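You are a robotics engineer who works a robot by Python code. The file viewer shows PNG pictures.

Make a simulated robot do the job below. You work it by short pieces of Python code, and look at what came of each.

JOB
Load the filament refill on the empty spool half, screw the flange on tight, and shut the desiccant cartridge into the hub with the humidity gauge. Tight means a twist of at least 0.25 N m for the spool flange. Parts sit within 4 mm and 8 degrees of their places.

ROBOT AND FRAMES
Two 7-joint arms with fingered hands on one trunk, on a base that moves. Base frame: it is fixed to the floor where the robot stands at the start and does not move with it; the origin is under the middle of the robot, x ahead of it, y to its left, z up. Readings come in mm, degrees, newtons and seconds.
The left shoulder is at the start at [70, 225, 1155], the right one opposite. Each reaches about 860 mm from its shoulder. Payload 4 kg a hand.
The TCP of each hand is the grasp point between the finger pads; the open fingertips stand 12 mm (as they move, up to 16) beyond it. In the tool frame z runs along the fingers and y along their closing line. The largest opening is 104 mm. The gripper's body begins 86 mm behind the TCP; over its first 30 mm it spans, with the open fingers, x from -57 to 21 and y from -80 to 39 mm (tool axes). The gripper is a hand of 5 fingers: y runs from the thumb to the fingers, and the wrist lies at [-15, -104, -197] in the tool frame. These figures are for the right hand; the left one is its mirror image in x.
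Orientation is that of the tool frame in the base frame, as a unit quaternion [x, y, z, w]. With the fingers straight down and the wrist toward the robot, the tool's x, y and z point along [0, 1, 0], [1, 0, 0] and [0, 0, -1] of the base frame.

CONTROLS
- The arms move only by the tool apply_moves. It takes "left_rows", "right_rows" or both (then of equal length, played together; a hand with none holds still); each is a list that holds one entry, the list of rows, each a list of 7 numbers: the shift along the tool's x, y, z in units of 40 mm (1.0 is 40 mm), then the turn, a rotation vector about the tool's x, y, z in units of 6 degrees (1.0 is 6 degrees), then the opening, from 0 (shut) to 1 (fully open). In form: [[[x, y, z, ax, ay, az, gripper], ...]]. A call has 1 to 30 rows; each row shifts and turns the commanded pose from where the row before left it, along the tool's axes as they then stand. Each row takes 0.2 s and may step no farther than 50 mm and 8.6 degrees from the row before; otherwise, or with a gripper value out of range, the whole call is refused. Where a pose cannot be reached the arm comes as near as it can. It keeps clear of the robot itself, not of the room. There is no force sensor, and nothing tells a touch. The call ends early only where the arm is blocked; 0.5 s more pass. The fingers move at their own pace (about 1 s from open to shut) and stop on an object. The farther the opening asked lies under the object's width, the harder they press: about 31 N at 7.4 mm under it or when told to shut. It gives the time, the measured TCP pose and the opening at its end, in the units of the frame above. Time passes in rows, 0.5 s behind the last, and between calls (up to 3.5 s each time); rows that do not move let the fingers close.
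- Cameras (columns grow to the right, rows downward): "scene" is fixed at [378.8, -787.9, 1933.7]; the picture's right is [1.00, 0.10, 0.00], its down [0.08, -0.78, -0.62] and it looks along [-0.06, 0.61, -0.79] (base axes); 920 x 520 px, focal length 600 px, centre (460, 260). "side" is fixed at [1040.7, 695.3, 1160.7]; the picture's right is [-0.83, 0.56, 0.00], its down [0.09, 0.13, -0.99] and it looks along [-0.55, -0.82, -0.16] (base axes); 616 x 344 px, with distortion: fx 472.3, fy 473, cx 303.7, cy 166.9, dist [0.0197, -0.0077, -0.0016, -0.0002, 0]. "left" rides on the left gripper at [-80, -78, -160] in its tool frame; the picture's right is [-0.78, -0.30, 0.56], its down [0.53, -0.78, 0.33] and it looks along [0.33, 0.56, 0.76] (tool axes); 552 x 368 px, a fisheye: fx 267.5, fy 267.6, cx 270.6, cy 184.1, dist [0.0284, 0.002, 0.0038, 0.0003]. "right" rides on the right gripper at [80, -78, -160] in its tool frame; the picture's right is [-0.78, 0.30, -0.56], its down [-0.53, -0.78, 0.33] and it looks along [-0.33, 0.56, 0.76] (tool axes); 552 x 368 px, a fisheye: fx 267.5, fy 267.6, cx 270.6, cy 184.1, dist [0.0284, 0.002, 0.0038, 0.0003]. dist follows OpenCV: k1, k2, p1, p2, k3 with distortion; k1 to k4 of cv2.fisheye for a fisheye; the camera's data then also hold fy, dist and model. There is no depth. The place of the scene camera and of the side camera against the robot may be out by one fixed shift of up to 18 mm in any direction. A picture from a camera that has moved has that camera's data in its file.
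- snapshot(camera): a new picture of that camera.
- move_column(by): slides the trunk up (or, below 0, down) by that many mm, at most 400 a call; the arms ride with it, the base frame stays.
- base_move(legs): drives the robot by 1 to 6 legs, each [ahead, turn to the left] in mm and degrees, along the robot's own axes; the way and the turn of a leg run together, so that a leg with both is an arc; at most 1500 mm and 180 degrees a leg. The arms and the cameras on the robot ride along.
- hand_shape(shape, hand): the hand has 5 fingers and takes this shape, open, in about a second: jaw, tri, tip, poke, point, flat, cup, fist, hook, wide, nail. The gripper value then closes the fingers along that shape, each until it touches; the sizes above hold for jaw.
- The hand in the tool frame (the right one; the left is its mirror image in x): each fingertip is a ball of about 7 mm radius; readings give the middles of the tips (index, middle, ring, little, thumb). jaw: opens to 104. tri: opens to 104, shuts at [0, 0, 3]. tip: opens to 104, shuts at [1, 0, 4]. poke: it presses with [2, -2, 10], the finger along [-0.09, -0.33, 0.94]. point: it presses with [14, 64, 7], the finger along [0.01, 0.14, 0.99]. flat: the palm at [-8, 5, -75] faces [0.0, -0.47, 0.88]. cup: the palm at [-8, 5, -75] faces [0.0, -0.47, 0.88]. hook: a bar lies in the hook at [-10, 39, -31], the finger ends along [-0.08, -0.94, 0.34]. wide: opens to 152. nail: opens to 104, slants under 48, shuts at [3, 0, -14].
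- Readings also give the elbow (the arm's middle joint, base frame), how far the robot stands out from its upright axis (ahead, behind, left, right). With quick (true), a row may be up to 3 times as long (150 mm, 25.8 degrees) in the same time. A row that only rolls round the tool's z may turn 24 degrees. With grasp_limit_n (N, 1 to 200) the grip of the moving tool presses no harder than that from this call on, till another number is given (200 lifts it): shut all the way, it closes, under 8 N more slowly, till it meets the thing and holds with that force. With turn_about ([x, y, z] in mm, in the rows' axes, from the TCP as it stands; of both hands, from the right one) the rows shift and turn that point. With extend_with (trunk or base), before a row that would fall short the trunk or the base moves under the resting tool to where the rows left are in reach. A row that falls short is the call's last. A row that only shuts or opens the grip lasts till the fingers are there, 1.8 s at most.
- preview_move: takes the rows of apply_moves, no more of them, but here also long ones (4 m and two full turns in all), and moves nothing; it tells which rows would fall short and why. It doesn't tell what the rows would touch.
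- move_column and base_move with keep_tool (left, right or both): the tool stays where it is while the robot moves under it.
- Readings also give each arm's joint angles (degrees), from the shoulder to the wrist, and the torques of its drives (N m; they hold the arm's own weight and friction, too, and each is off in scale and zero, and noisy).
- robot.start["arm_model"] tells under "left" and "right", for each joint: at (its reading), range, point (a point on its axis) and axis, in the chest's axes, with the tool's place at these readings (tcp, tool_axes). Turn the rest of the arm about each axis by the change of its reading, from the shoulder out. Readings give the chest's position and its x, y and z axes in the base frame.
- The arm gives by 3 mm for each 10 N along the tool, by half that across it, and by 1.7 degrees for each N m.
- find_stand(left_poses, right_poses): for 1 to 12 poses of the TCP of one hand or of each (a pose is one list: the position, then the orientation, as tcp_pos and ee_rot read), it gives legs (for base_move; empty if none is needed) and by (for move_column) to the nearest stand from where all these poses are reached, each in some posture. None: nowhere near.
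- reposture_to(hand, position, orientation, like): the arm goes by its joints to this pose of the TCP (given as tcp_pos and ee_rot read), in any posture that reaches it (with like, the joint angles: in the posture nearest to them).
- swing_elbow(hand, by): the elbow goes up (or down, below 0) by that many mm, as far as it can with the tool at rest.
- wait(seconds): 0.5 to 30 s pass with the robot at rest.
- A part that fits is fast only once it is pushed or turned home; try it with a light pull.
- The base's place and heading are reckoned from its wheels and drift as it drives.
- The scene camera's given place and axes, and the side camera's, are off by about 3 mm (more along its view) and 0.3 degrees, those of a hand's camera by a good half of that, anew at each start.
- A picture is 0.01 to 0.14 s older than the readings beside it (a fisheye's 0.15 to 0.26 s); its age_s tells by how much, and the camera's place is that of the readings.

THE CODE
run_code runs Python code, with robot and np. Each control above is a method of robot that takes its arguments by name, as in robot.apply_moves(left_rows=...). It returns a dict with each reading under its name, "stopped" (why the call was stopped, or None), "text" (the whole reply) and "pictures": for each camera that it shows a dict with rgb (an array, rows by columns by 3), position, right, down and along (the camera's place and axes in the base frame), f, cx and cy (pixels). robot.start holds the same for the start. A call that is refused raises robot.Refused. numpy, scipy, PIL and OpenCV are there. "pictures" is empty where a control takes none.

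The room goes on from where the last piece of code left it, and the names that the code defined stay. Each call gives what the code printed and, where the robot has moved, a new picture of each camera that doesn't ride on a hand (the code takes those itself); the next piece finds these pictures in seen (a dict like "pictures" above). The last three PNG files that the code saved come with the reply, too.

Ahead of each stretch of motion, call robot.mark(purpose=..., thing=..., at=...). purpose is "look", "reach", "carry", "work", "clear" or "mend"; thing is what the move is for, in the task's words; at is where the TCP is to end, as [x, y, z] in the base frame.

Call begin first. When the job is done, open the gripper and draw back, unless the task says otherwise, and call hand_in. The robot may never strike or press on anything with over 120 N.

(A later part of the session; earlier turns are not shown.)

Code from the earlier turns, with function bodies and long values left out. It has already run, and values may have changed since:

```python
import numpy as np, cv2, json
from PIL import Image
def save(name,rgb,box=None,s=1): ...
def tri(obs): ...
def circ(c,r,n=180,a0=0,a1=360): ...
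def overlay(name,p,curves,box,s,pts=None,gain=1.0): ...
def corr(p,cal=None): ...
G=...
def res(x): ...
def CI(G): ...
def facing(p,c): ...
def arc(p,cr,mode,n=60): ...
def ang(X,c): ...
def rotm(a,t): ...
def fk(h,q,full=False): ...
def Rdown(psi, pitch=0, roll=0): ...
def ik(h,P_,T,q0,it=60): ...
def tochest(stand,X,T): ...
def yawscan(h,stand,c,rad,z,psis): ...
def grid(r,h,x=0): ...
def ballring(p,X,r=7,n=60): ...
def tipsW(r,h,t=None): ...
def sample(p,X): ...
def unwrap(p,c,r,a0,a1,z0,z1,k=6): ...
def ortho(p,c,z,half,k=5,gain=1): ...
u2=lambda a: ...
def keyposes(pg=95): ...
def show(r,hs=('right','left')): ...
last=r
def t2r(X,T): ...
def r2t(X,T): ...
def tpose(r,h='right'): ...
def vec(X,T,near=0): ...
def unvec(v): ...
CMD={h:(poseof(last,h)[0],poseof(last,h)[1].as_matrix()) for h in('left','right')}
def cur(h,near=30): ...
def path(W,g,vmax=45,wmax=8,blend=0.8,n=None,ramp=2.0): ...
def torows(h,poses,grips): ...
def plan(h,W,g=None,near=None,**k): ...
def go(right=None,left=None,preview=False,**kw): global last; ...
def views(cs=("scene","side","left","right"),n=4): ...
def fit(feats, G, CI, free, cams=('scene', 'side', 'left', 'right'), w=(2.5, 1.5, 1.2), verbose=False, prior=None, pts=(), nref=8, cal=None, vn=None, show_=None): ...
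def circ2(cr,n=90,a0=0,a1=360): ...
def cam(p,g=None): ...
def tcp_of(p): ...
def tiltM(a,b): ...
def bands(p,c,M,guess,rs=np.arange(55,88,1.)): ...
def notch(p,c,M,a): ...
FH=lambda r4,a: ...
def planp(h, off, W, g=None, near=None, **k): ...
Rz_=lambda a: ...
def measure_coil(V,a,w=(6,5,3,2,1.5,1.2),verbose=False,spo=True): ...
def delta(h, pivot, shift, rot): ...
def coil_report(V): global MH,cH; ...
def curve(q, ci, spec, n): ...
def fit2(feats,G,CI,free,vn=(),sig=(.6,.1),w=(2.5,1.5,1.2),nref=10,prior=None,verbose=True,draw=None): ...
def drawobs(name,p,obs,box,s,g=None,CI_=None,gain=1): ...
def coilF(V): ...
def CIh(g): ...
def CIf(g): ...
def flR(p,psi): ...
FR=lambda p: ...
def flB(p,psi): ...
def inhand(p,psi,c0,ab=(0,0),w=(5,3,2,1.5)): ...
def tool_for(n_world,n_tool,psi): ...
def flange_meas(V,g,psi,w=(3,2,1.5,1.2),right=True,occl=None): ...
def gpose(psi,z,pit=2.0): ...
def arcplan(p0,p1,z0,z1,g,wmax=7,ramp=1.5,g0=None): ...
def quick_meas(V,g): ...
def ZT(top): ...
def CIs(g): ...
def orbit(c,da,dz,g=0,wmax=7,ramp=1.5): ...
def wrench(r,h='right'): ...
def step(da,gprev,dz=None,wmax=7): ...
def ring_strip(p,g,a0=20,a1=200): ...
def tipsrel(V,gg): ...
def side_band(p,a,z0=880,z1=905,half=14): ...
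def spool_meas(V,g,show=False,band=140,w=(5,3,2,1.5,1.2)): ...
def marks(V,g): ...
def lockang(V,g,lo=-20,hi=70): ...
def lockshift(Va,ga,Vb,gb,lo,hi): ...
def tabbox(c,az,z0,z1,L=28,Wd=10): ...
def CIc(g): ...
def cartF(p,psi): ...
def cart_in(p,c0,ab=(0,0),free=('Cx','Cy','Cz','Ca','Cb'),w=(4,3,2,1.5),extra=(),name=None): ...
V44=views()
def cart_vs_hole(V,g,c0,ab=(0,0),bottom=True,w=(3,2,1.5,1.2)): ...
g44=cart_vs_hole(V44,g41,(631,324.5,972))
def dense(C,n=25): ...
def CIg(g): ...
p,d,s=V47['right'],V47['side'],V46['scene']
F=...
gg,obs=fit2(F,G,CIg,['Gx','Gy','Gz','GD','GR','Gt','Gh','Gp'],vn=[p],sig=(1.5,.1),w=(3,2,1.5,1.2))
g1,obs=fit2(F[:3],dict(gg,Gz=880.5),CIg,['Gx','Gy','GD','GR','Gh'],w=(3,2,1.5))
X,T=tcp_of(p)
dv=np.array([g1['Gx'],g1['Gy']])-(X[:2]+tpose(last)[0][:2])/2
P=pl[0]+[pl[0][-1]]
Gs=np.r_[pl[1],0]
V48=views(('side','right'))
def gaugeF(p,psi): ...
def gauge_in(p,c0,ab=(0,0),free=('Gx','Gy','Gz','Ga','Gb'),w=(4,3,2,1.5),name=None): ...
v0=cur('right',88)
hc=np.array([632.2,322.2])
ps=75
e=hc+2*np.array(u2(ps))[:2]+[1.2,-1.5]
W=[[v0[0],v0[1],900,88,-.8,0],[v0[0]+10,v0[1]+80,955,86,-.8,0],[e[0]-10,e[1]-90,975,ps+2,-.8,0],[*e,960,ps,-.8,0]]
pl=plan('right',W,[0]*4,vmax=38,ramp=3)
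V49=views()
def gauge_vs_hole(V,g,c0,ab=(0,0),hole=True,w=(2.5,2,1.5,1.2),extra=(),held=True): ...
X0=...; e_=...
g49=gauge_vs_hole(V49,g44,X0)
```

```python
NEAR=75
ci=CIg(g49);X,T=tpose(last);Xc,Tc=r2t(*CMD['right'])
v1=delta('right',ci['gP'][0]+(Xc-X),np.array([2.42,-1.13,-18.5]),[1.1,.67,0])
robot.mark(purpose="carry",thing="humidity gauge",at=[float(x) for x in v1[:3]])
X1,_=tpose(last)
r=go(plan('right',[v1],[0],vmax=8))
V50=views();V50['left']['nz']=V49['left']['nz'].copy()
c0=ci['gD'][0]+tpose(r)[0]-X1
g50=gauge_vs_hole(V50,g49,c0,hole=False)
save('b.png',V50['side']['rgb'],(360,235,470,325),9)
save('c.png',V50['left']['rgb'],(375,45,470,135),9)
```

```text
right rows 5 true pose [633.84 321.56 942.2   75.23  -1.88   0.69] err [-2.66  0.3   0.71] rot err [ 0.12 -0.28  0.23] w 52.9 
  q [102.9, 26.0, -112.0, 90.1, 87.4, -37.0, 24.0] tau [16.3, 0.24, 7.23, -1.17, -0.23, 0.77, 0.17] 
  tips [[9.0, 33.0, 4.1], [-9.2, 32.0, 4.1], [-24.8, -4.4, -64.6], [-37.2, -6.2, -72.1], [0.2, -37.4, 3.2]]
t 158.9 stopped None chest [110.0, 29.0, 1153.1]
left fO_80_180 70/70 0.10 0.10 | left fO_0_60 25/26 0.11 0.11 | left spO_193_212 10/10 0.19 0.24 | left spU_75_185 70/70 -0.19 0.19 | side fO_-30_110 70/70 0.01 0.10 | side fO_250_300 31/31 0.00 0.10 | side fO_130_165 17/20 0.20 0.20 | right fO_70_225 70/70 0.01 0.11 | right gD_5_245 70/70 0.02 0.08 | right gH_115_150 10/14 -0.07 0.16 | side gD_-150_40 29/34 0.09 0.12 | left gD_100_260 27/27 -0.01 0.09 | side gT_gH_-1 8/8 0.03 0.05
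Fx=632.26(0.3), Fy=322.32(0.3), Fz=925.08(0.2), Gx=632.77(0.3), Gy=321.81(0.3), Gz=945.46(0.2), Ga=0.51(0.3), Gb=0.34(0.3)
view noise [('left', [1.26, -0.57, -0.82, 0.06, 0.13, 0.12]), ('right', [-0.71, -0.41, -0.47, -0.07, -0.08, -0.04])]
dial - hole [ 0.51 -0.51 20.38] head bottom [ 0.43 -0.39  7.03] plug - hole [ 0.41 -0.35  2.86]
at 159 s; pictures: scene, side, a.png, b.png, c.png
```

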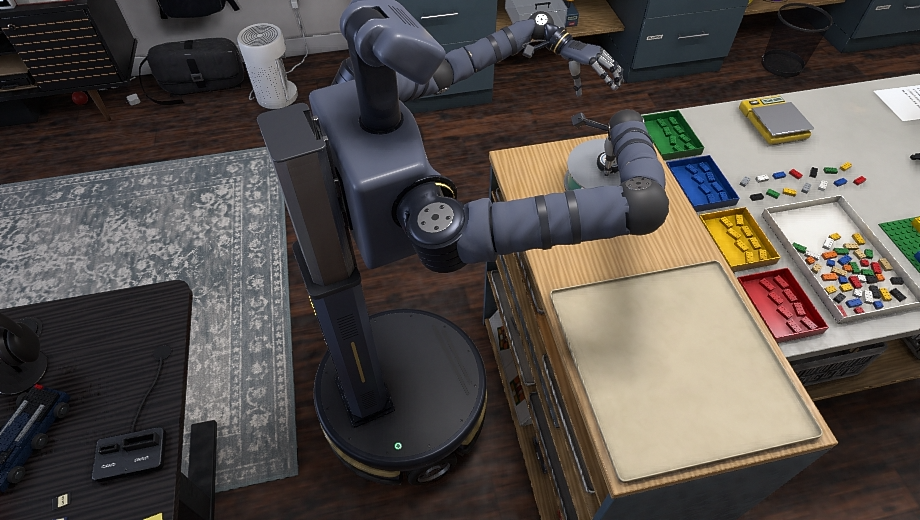

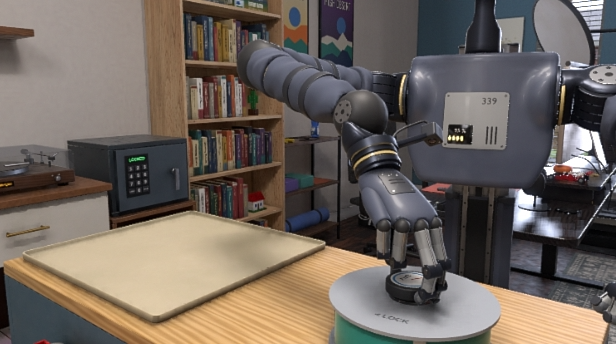

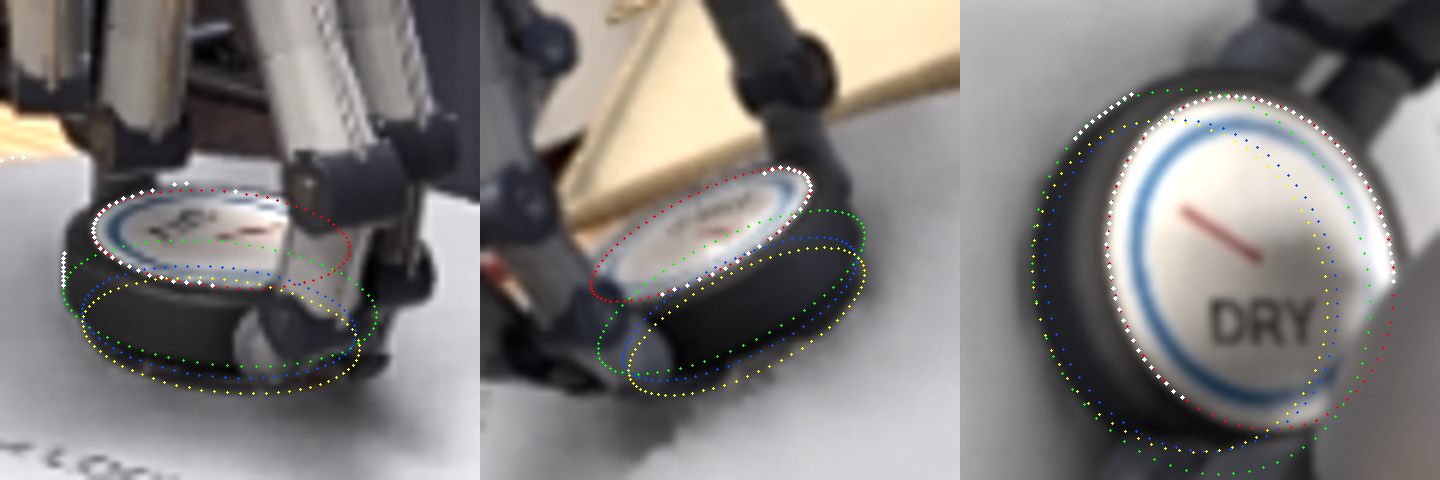

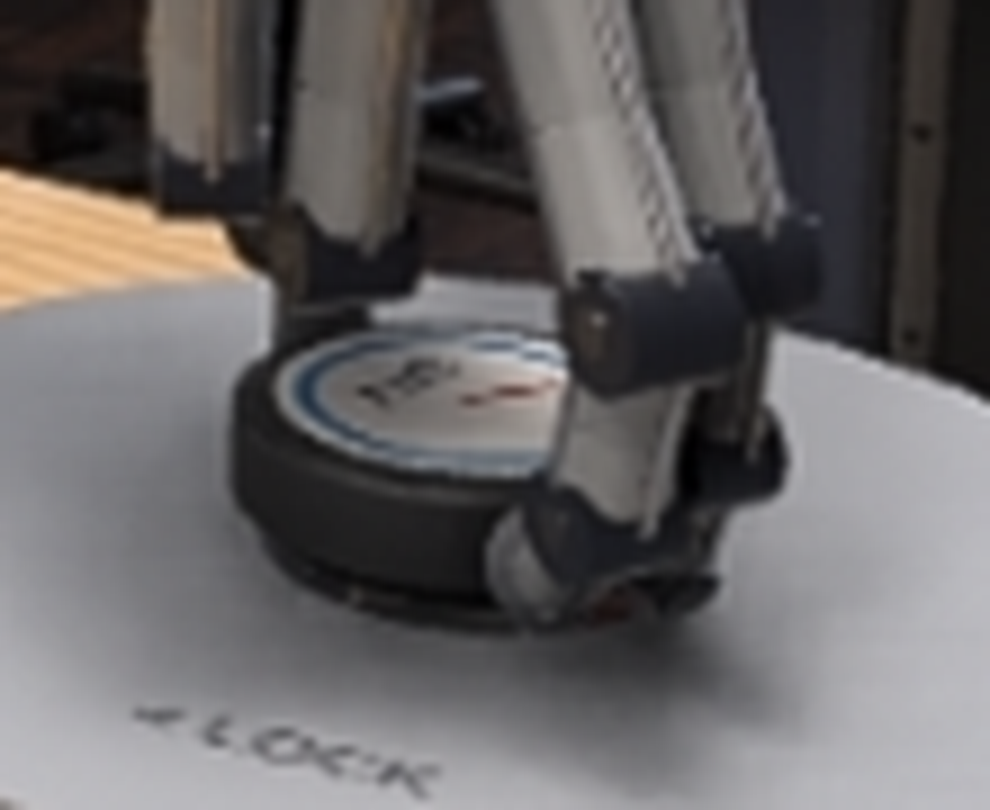

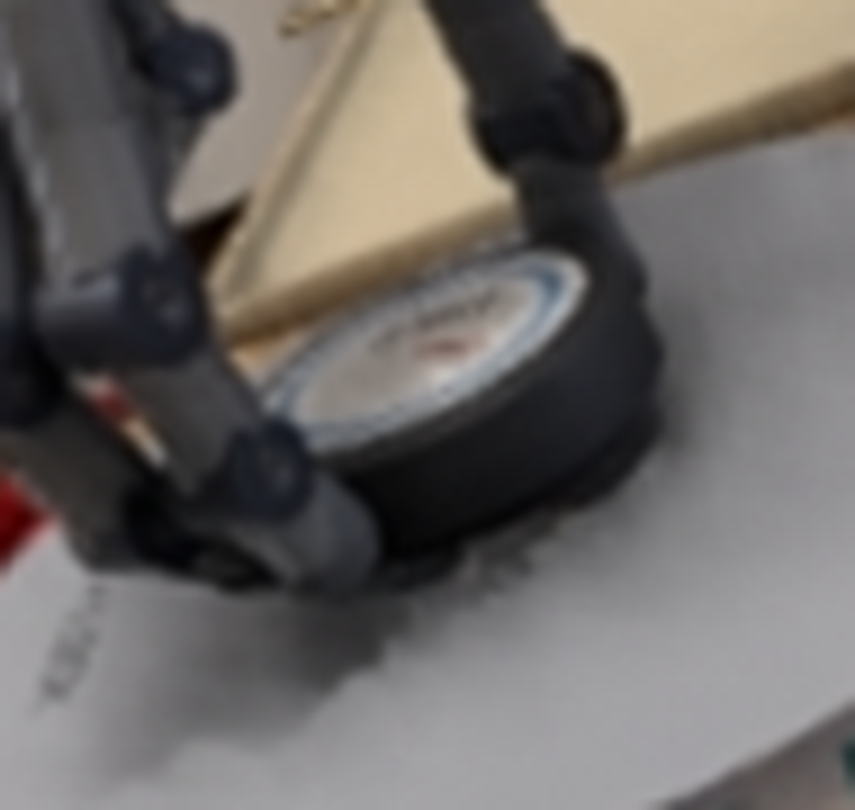

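```python
v0=cur('right',75)
P=[unvec(v0+[-.4,.35,dz,0,0,0]) for dz in(-2,-4.5,-7,-9.5)]
robot.mark(purpose="carry",thing="humidity gauge",at=[float(x) for x in P[-1][0]])
X1,_=tpose(last)
r=go((P,np.zeros(4)))
V51=views();V51['left']['nz']=V50['left']['nz'].copy()
c0=CIg(g50)['gD'][0]+tpose(r)[0]-X1
g51=gauge_vs_hole(V51,g50,c0,hole=False)
save('b.png',V51['side']['rgb'],(360,235,470,325),9)
save('c.png',V51['left']['rgb'],(375,45,470,135),9)
```

```text
right rows 4 true pose [633.87 323.86 937.9   75.35  -1.76   0.68] err [-2.26  2.26  5.91] rot err [ 0.01 -0.26  0.34] w 52.7 
  q [102.4, 25.8, -112.0, 89.9, 86.9, -36.8, 24.1] tau [10.67, -1.02, 3.14, -0.64, -0.06, -0.37, 0.02] 
  tips [[9.0, 33.0, 4.1], [-9.2, 32.0, 4.1], [-24.8, -4.4, -64.6], [-37.2, -6.2, -72.1], [-1.0, -36.9, 3.3]]
t 159.9 stopped None chest [108.6, 27.4, 1154.5]
left fO_80_180 70/70 0.10 0.10 | left fO_0_60 24/26 0.05 0.08 | left spO_193_212 10/10 0.28 0.31 | left spU_75_185 70/70 -0.19 0.19 | side fO_-30_110 70/70 0.00 0.10 | side fO_250_300 31/31 0.01 0.11 | side fO_130_165 17/20 0.09 0.19 | right fO_70_225 68/70 0.01 0.10 | right gD_5_245 70/70 -0.02 0.09 | right gH_115_150 11/14 0.00 0.19 | side gD_-150_40 29/34 0.07 0.10 | left gD_100_260 27/27 0.06 0.08 | side gT_gH_-1 8/8 0.02 0.02
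Fx=632.18(0.3), Fy=322.29(0.3), Fz=924.92(0.2), Gx=632.63(0.3), Gy=322.38(0.3), Gz=941.97(0.2), Ga=0.79(0.3), Gb=-0.05(0.3)
view noise [('left', [1.3, 0.28, -0.62, -0.02, 0.11, 0.22]), ('right', [-1.42, -0.46, 0.27, 0.0, -0.03, -0.03])]
dial - hole [ 0.45  0.09 17.04] head bottom [0.46 0.28 3.7 ] plug - hole [ 0.46  0.33 -0.47]
at 160 s; pictures: scene, side, a.png, b.png, c.png
```

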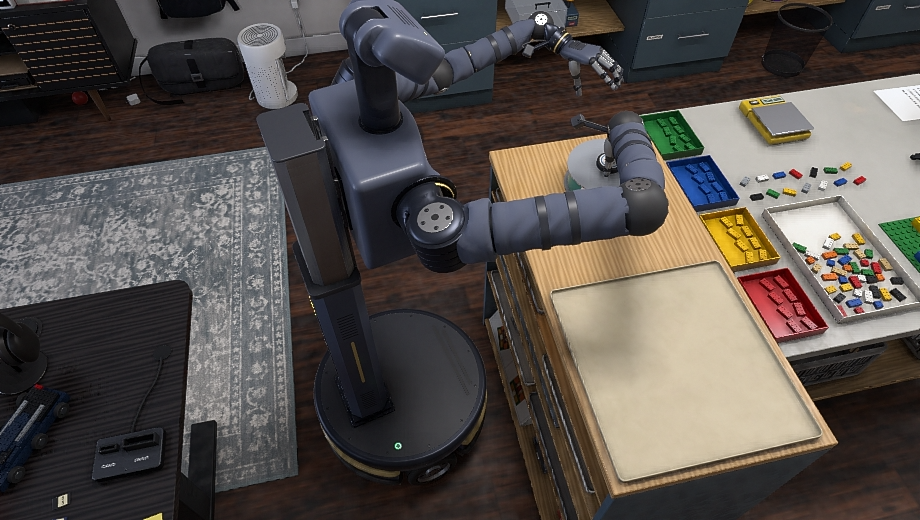

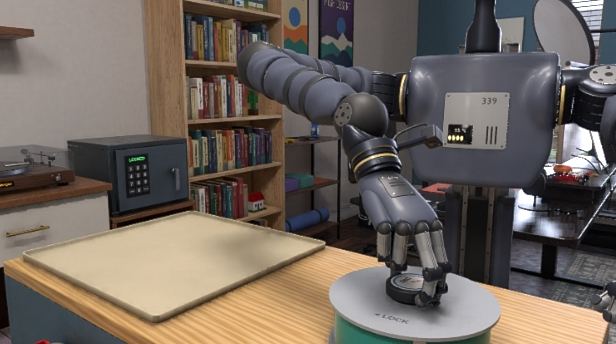

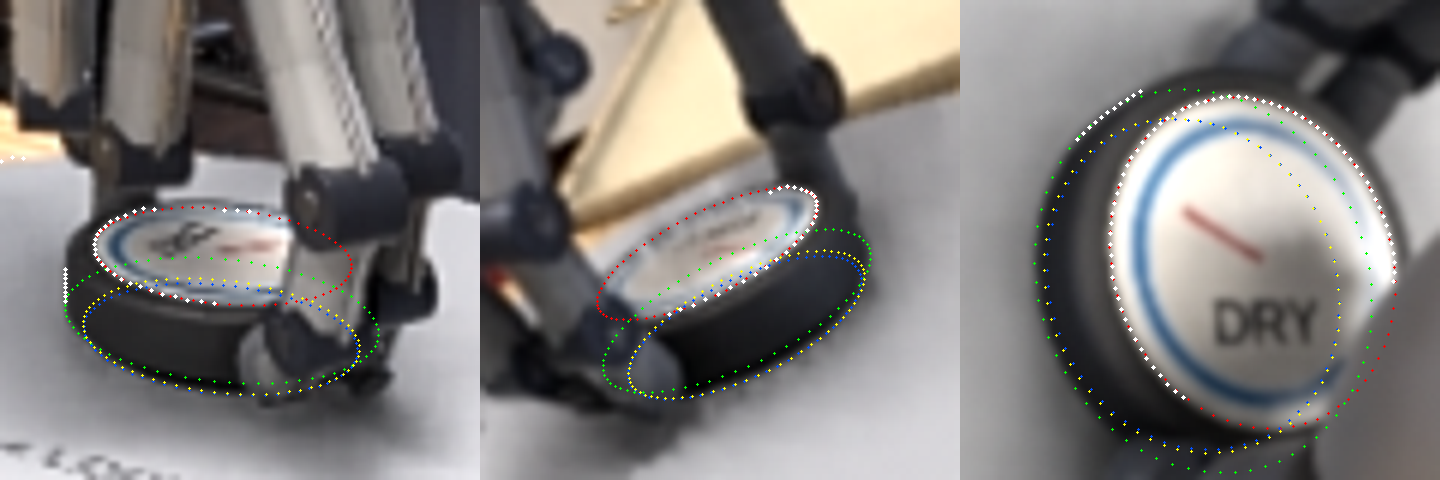

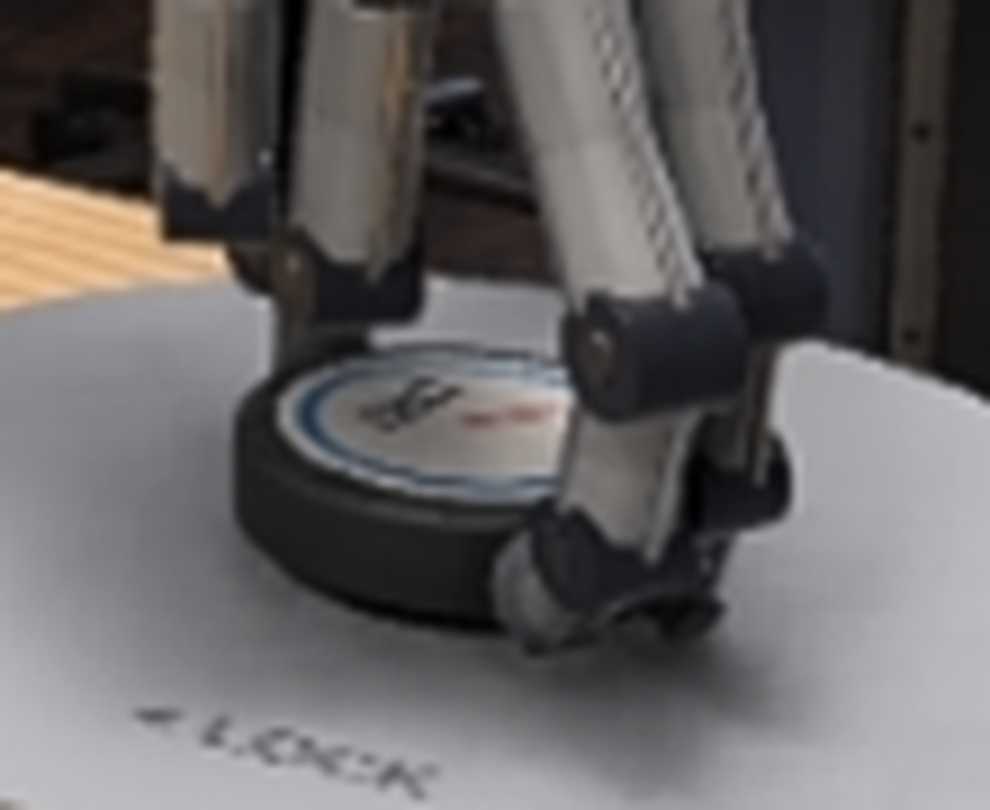

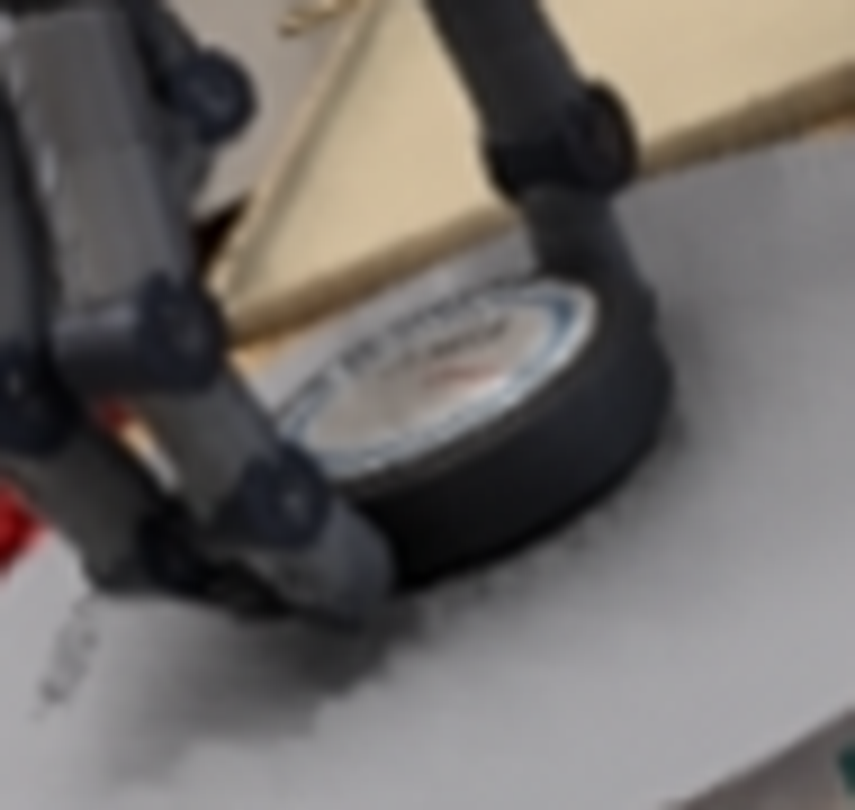

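```python
v0=cur('right',75);print(v0)
tg=np.array([g51['Fx']+1.8,g51['Fy']-1.5])
P=[unvec(v0+[0,0,2.5,0,0,0]),unvec(v0+[0,0,9,0,0,0]),unvec([v0[0],v0[1],954,75,-1.5,.4]),unvec([*tg,961,75,-1.2,0]),unvec([*tg,961,75,-1.2,0]),unvec([*tg,959,75,-1.2,0])]
Gs=[.7,.72,.7,.55,.3,.22]
robot.mark(purpose="reach",thing="humidity gauge",at=[float(x) for x in P[-1][0]])
r=go((P,np.array(Gs)))
V52=views();V52['left']['nz']=V51['left']['nz'].copy()
save('b.png',V52['side']['rgb'],(360,235,470,325),9)
save('c.png',V52['left']['rgb'],(375,45,470,135),9)
save('a.png',V52['right']['rgb'],(180,160,340,320),6)
```

```text
[636.1  321.58 931.99  75.01  -1.69   0.93]
right rows 6 true pose [632.06 322.58 958.9   75.22  -1.17  -0.09] err [-1.95  1.77 -0.1 ] rot err [-0.05 -0.08  0.22] w 25.0 
  q [104.4, 25.9, -110.6, 90.5, 88.2, -39.9, 23.9] tau [16.42, -0.35, 7.13, -1.64, -0.23, 0.63, 0.1] 
  tips [[9.3, 19.5, 4.5], [-9.2, 18.9, 4.7], [-24.5, -7.3, -54.6], [-35.9, -8.5, -62.1], [-0.5, -18.8, 3.7]]
t 162.7 stopped None chest [110.4, 29.1, 1154.1]
at 163 s; pictures: scene, side, b.png, c.png, a.png
```

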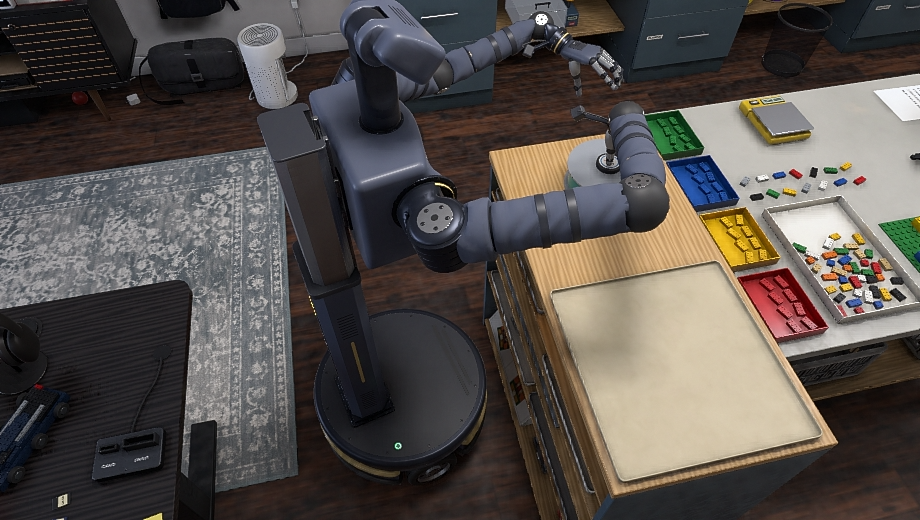

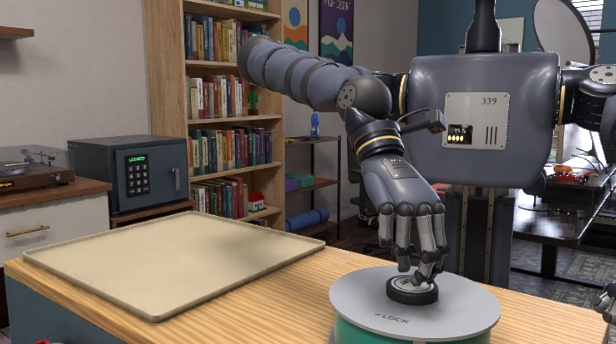

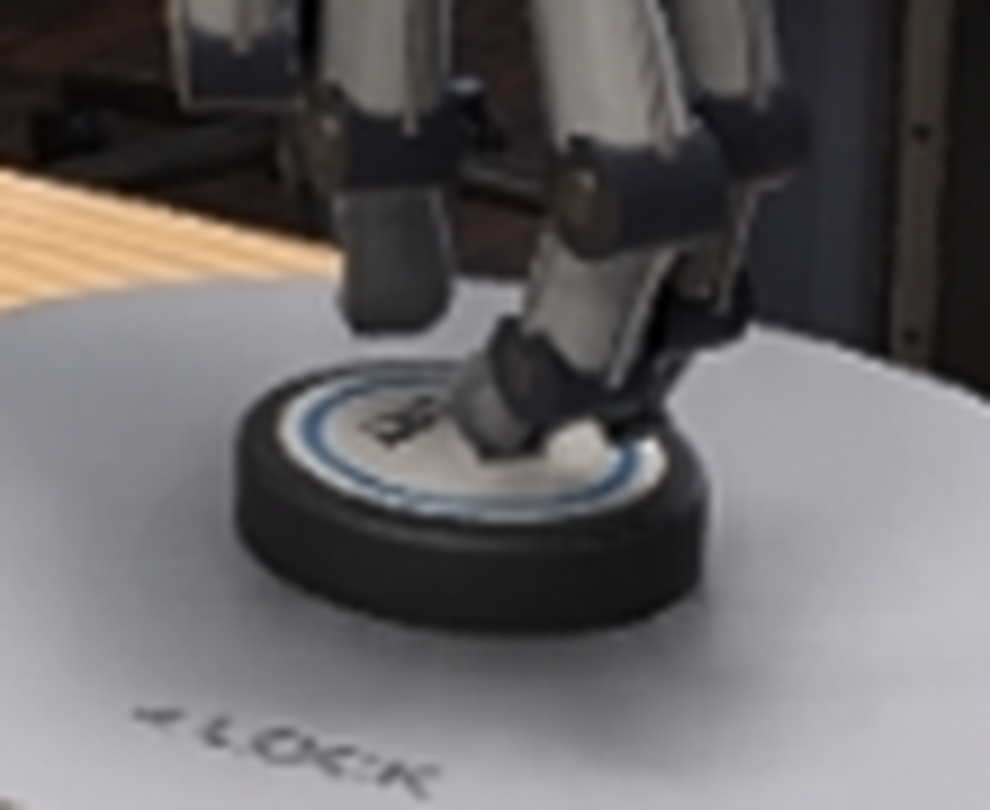

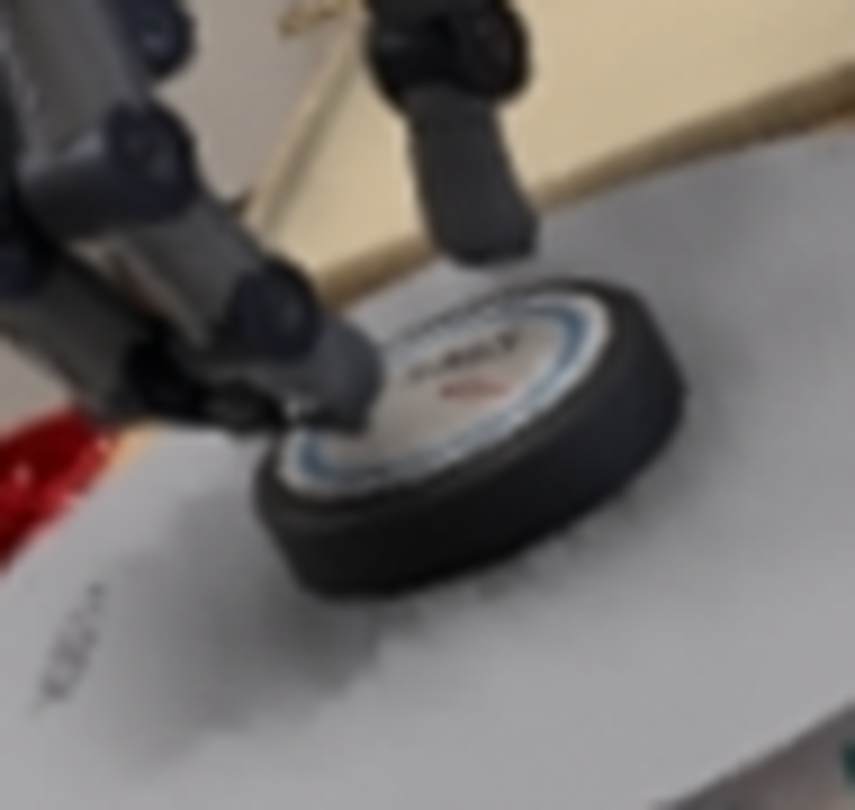

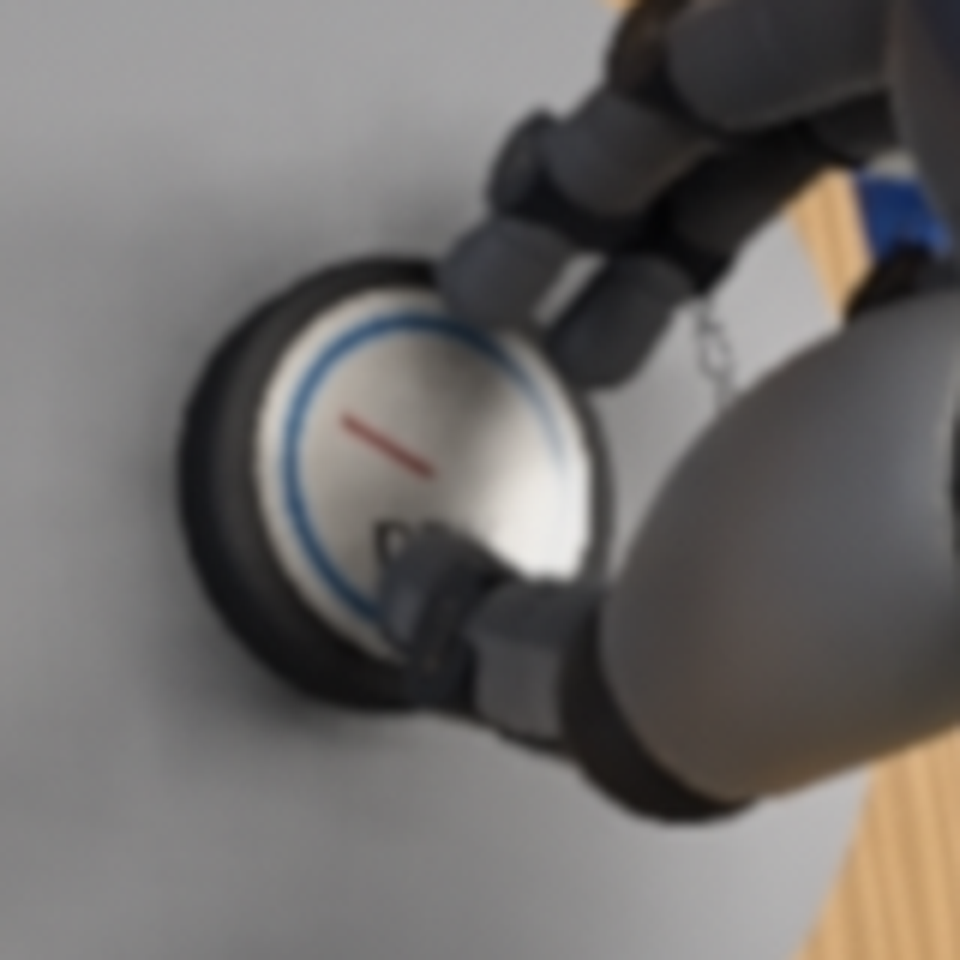

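```python
def gauge_seat(V,g,z=None,w=(3,2,1.5,1.2),extra=(),useR=True):
    l,d,p=V['left'],V['side'],V['right'];psi=round(vec(*tcp_of(p),90)[3])
    F=[(l,('c','fO',80,180)),(l,('c','fO',0,60)),(l,('c','spO',193,212)),(l,('c','spU',75,185)),
       (d,('c','fO',-30,110)),(d,('c','fO',250,300)),(d,('c','fO',130,165)),
       (d,('c','gD',-80,30)),(l,('c','gD',110,220)),(d,('s','gT','gH',-1,.3,.8)),(d,('s','gT','gH',1,.3,.8))]
    if useR: F+=[(p,('c','fO',psi-5,psi+150)),(p,('c','gD',psi+40,psi+160))]
    g=dict(g);g['Gz']=g['Gz'] if z is None else z
    g,obs=fit2(F,g,CIg,['Fx','Fy','Fz','Gx','Gy','Gz','Ga','Gb']+list(extra),vn=[l,p] if useR else [l],sig=(1.5,.2),w=w,verbose=False)
    ci=CIg(g);h=np.array([g['Fx'],g['Fy'],g['Fz']]);print('dial - hole',ci['gD'][0]-h)
    ims=[]
    for q,box,s in((d,(375,250,455,330),6),(l,(385,55,465,135),6)):
        pts=np.vstack([ob[3][ob[5]] for ob in obs if ob[0] is q])
        ims.append(overlay(None,cam(q),[circ2(ci[k],70) for k in('gD','gH')]+[circ(h,g['GR'],70)],box,s,pts=pts,gain=1.3)[:480,:480])
    return g,np.hstack(ims)
g52,im0=gauge_seat(V52,g51,z=940.5)
v0=cur('right',75)
P=[unvec(v0+[0,0,dz,0,0,0]) for dz in(-4,-8,-12,-15,-17)]
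robot.mark(purpose="work",thing="humidity gauge",at=[float(x) for x in P[-1][0]])
r=go((P,np.full(5,.22)))
V53=views();V53['left']['nz']=V52['left']['nz'].copy()
g53,im1=gauge_seat(V53,g52,z=938.5)
Image.fromarray(np.vstack([im0,im1])).save('a.png')
save('b.png',V53['side']['rgb'],(360,235,470,325),9)
save('c.png',V53['left']['rgb'],(375,45,470,135),9)
```

```text
Fx=632.22(0.3), Fy=322.35(0.3), Fz=925.06(0.2), Gx=632.29(0.3), Gy=322.70(0.3), Gz=939.28(0.2), Ga=-0.47(0.5), Gb=-0.86(0.4)
view noise [('left', [1.01, -0.33, -1.32, 0.01, 0.15, 0.19]), ('right', [-1.33, -0.06, -0.29, -0.0, -0.06, 0.0])]
dial - hole [ 0.06  0.34 14.23]
right rows 5 true pose [630.76 322.6  950.2   75.22  -1.29  -0.19] err [-3.25  1.77  8.2 ] rot err [ 0.05 -0.2   0.22] w 22.3 
  q [104.1, 25.5, -111.8, 90.4, 87.4, -38.4, 24.6] tau [9.43, -2.1, 1.75, -0.23, 0.07, -0.42, -0.02] 
  tips [[8.2, 17.8, 3.9], [-9.1, 17.6, 3.5], [-24.5, -7.3, -54.6], [-37.0, -7.4, -60.8], [-1.0, -18.4, 1.6]]
t 164.1 stopped None chest [108.5, 26.9, 1155.1]
Fx=632.06(0.3), Fy=322.26(0.3), Fz=924.98(0.2), Gx=632.42(0.3), Gy=322.46(0.3), Gz=938.05(0.2), Ga=-0.46(0.5), Gb=-0.83(0.4)
view noise [('left', [2.7, 0.2, -0.28, 0.01, 0.17, 0.26]), ('right', [-0.26, 0.34, 0.11, 0.02, 0.02, 0.01])]
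dial - hole [ 0.36  0.2  13.07]
at 164 s; pictures: scene, side, a.png, b.png, c.png
```

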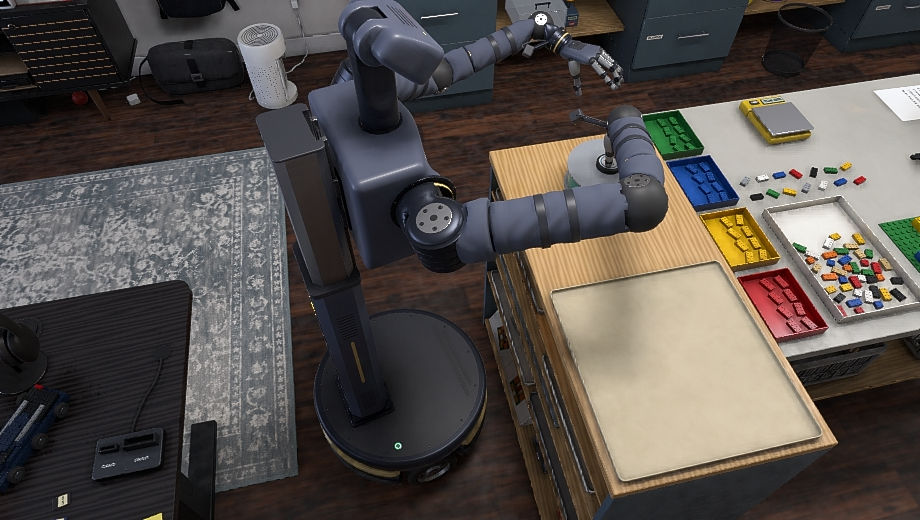

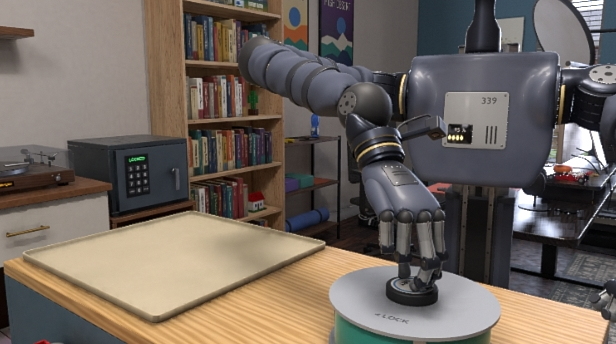

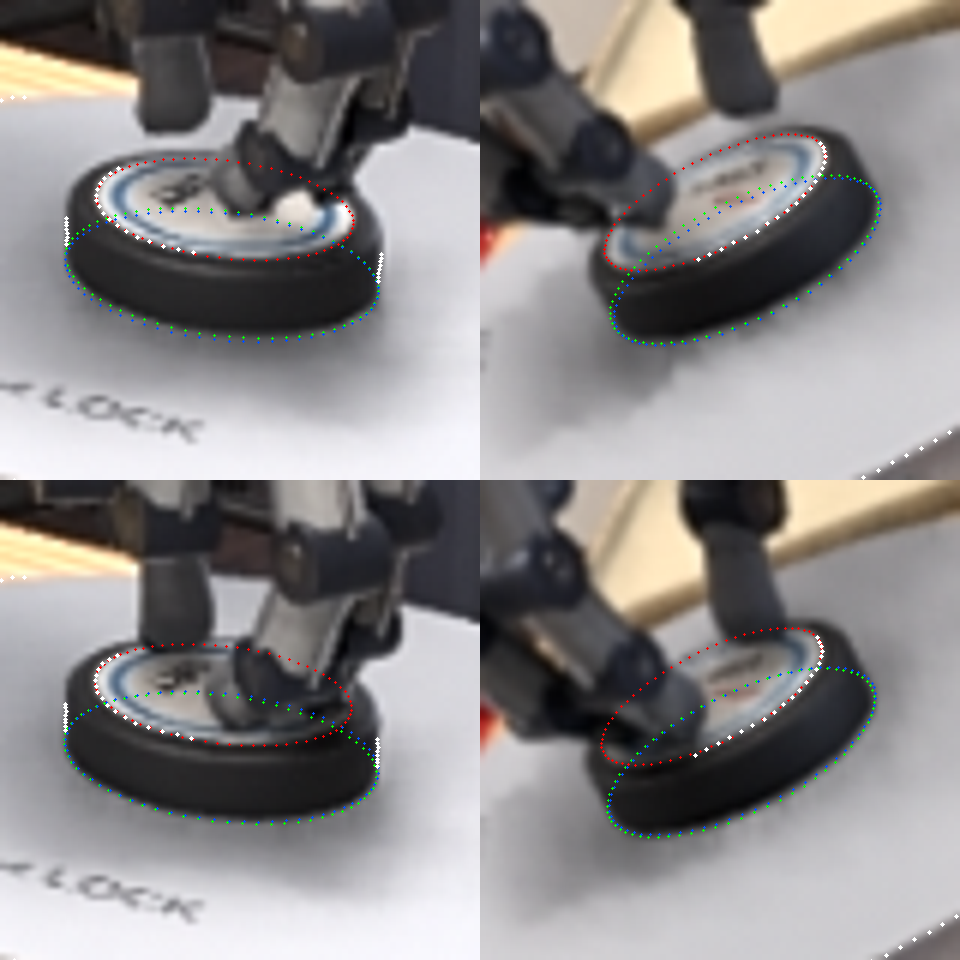

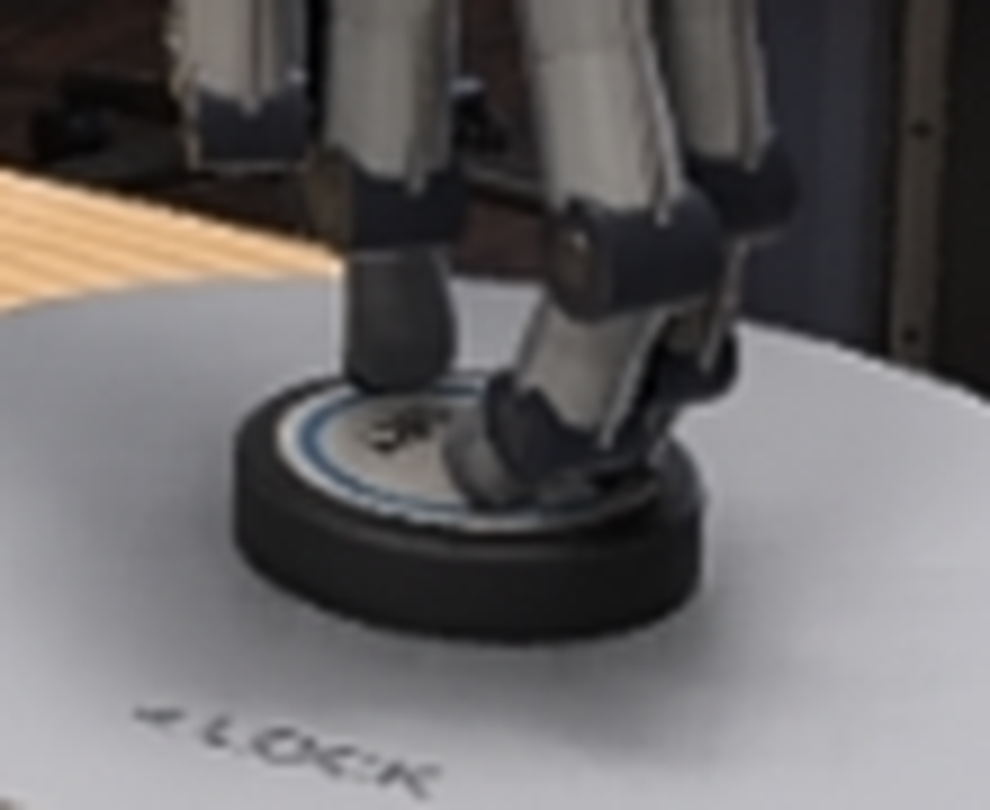

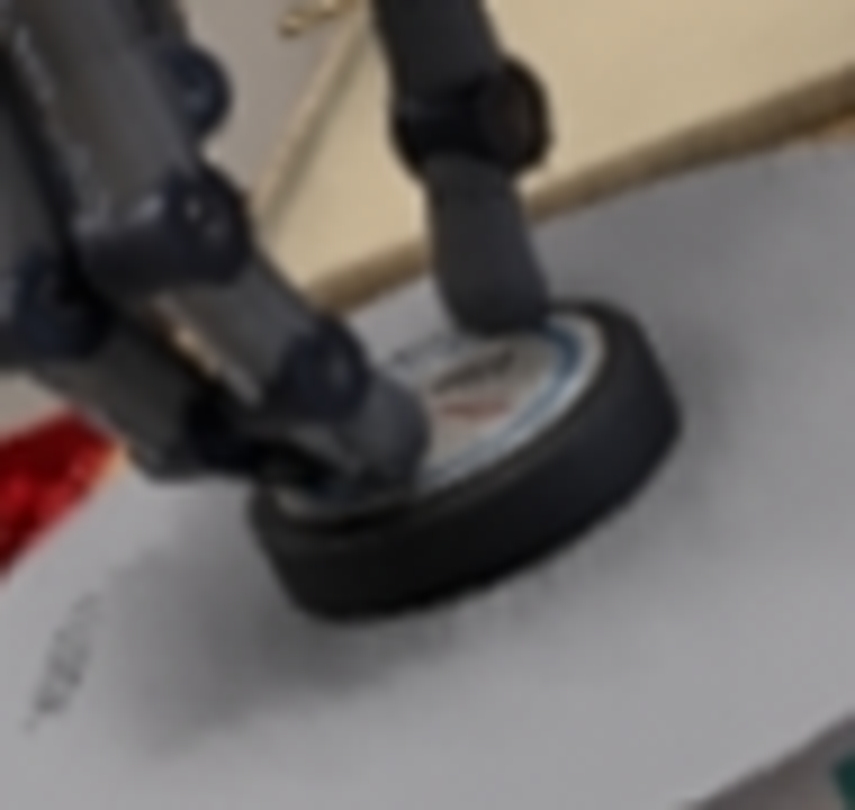

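```python
v0=cur('right',75)
t2=np.array([g53['Fx']+2.4,g53['Fy']-.3])
P=[unvec(v0+[0,0,9,0,0,0]),unvec(v0+[0,0,15,0,0,0]),unvec([*t2,958,75,-1,0]),unvec([*t2,956,75,-1,0]),unvec([*t2,947,75,-1,0]),unvec([*t2,940,75,-1,0]),unvec([*t2,938.2,75,-1,0]),unvec([*t2,938.2,75,-1,0])]
Gs=[.22,.25,.55,.72,.72,.7,.68,0]
robot.mark(purpose="reach",thing="humidity gauge",at=[float(x) for x in P[-1][0]])
r=go((P,np.array(Gs)),grasp_limit_n=2)
V54=views();V54['left']['nz']=V53['left']['nz'].copy()
g54=gauge_vs_hole(V54,g53,(g53['Gx'],g53['Gy'],938.4),hole=False)
save('b.png',V54['side']['rgb'],(360,235,470,325),9)
```

```text
right rows 8 true pose [631.98 324.28 938.9   75.34  -1.18  -0.2 ] err [-2.51  2.3   0.7 ] rot err [ 0.13 -0.24  0.34] w 55.0 
  q [102.6, 25.4, -111.8, 90.2, 85.8, -37.9, 25.2] tau [16.11, 0.46, 6.73, -1.29, -0.36, 0.7, 0.14] 
  tips [[8.2, 33.5, 3.8], [-9.3, 33.4, 4.0], [-25.5, -7.1, -56.2], [-37.4, -8.0, -63.2], [0.2, -38.0, 3.2]]
t 166.8 stopped None chest [109.1, 28.5, 1156.3]
left fO_80_180 70/70 0.01 0.09 | left fO_0_60 26/26 0.09 0.10 | left spO_193_212 10/10 0.10 0.21 | left spU_75_185 70/70 -0.15 0.20 | side fO_-30_110 70/70 0.05 0.10 | side fO_250_300 31/31 -0.00 0.10 | side fO_130_165 17/20 0.20 0.20 | right fO_70_225 68/70 -0.01 0.11 | right gD_5_245 70/70 0.00 0.08 | right gH_115_150 10/13 -0.01 0.22 | side gD_-150_40 28/34 0.12 0.13 | left gD_100_260 26/27 0.02 0.08 | side gT_gH_-1 8/8 -0.00 0.01
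Fx=632.29(0.3), Fy=322.33(0.3), Fz=925.06(0.2), Gx=632.38(0.3), Gy=322.50(0.3), Gz=938.20(0.2), Ga=-0.46(0.3), Gb=-0.30(0.3)
view noise [('left', [1.31, 0.78, -0.77, -0.02, 0.14, 0.1]), ('right', [-0.65, -0.6, 0.55, 0.01, -0.0, -0.03])]
dial - hole [ 0.09  0.16 13.15] head bottom [ 0.16  0.06 -0.2 ] plug - hole [ 0.18  0.02 -4.37]
at 167 s; pictures: scene, side, a.png, b.png
```

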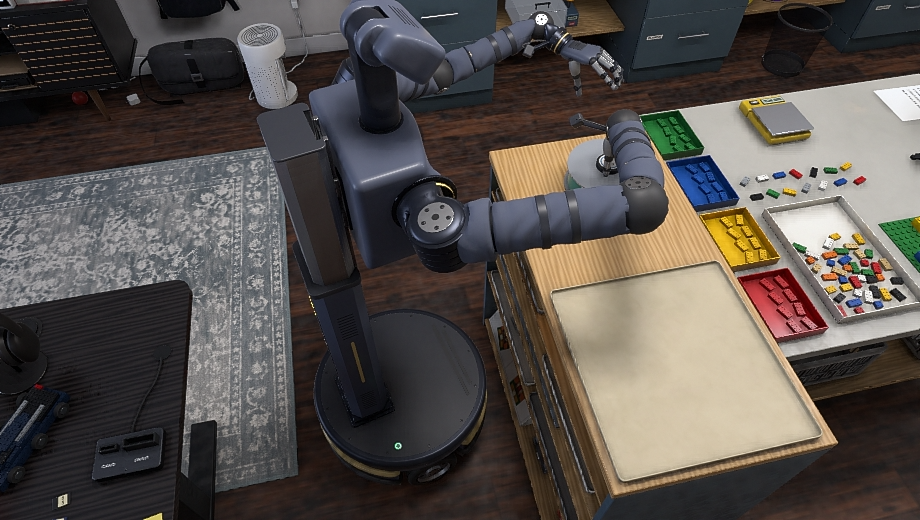

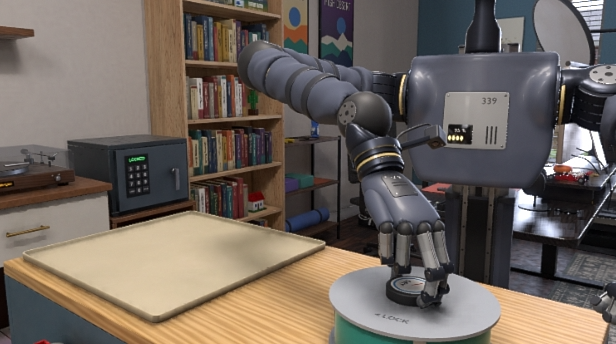

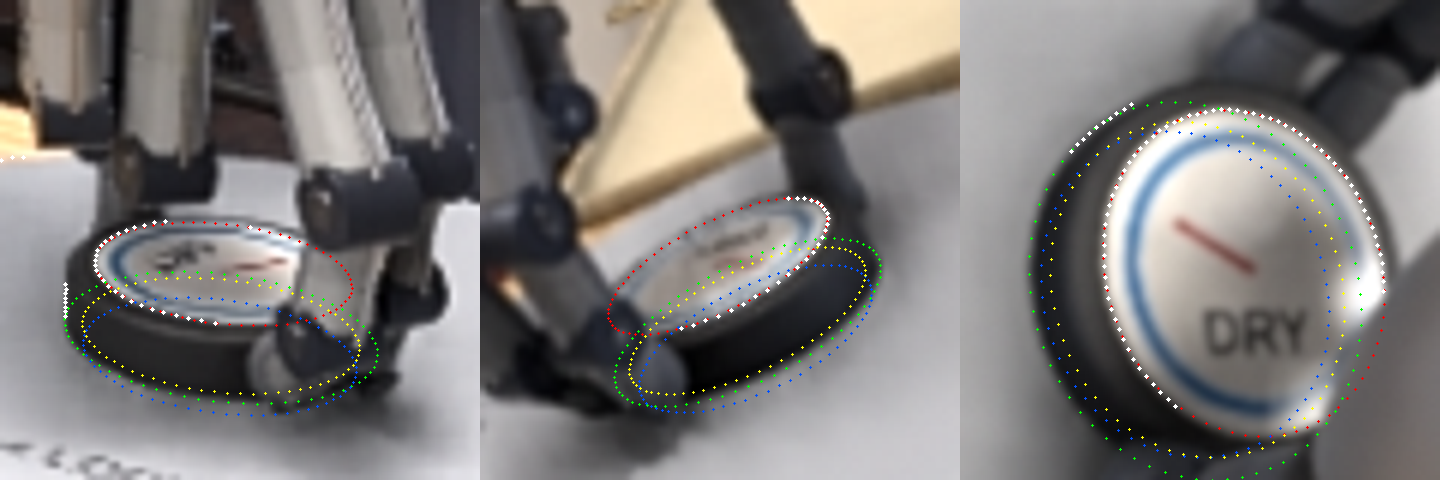

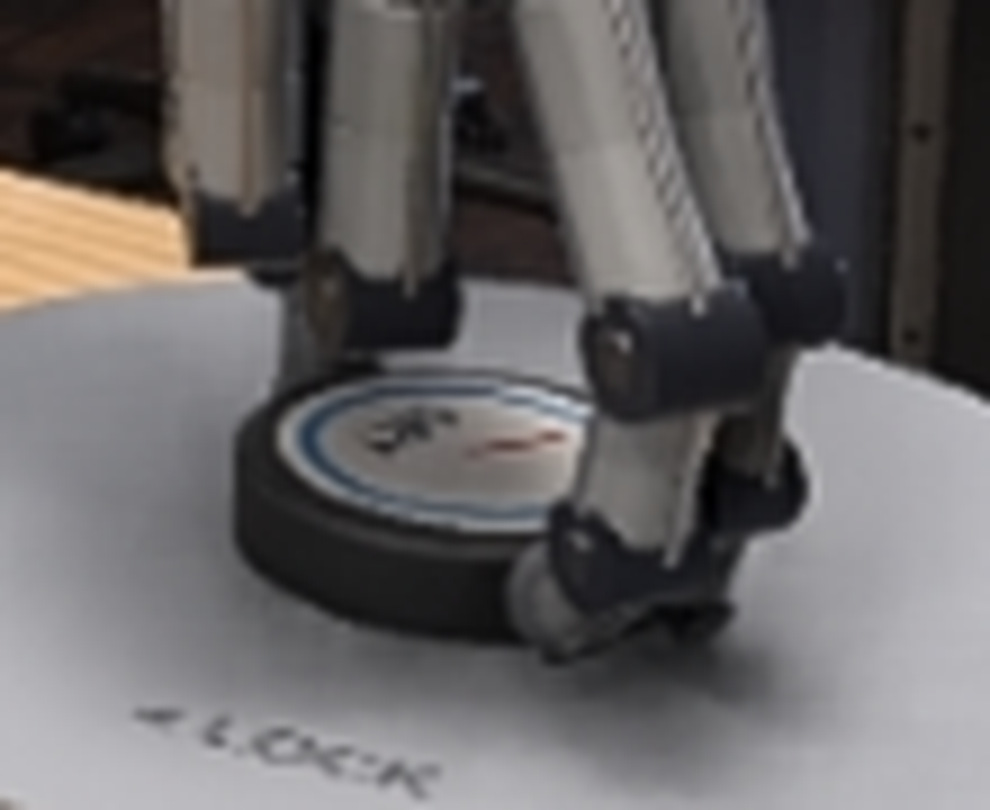

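```python
v0=cur('right',75)
P=[unvec(v0+[0,0,dz,0,0,0]) for dz in(1.5,3)]
robot.mark(purpose="work",thing="humidity gauge",at=[float(x) for x in P[-1][0]])
r=go((P,np.zeros(2)))
V55=views();V55['left']['nz']=V54['left']['nz'].copy()
g55=gauge_vs_hole(V55,g54,(g54['Gx'],g54['Gy'],939.2),hole=False)
save('b.png',V55['side']['rgb'],(360,235,470,325),9)
```

```text
right rows 2 true pose [632.06 322.68 940.2   75.34  -1.18  -0.2 ] err [-2.41  0.7  -1.  ] rot err [ 0.13 -0.24  0.34] w 54.5 
  q [102.8, 25.5, -111.6, 90.3, 86.0, -38.2, 25.0] tau [17.38, 0.32, 7.56, -1.92, -0.23, 0.84, 0.09] 
  tips [[8.2, 33.5, 3.8], [-9.3, 33.4, 4.0], [-24.9, -6.8, -59.5], [-36.5, -7.7, -64.2], [0.2, -36.8, 3.5]]
t 167.7 stopped None chest [109.2, 28.6, 1156.3]
left fO_80_180 70/70 0.01 0.10 | left fO_0_60 25/26 0.12 0.12 | left spO_193_212 10/10 0.09 0.24 | left spU_75_185 70/70 -0.20 0.20 | side fO_-30_110 70/70 0.02 0.10 | side fO_250_300 31/31 0.00 0.11 | side fO_130_165 17/20 0.09 0.11 | right fO_70_225 69/70 -0.00 0.11 | right gD_5_245 70/70 -0.01 0.08 | right gH_115_150 10/13 0.04 0.16 | side gD_-150_40 28/34 0.11 0.13 | left gD_100_260 26/27 0.08 0.08 | side gT_gH_-1 8/8 -0.02 0.02
Fx=632.33(0.3), Fy=322.46(0.3), Fz=925.15(0.2), Gx=632.52(0.3), Gy=322.67(0.3), Gz=938.33(0.2), Ga=-0.44(0.3), Gb=-0.33(0.3)
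view noise [('left', [1.22, 0.33, -0.82, -0.01, 0.14, 0.14]), ('right', [-1.85, -0.12, 0.96, 0.01, -0.05, -0.01])]
dial - hole [ 0.2   0.21 13.18] head bottom [ 0.27  0.11 -0.16] plug - hole [ 0.3   0.08 -4.34]
at 168 s; pictures: scene, side, a.png, b.png
```

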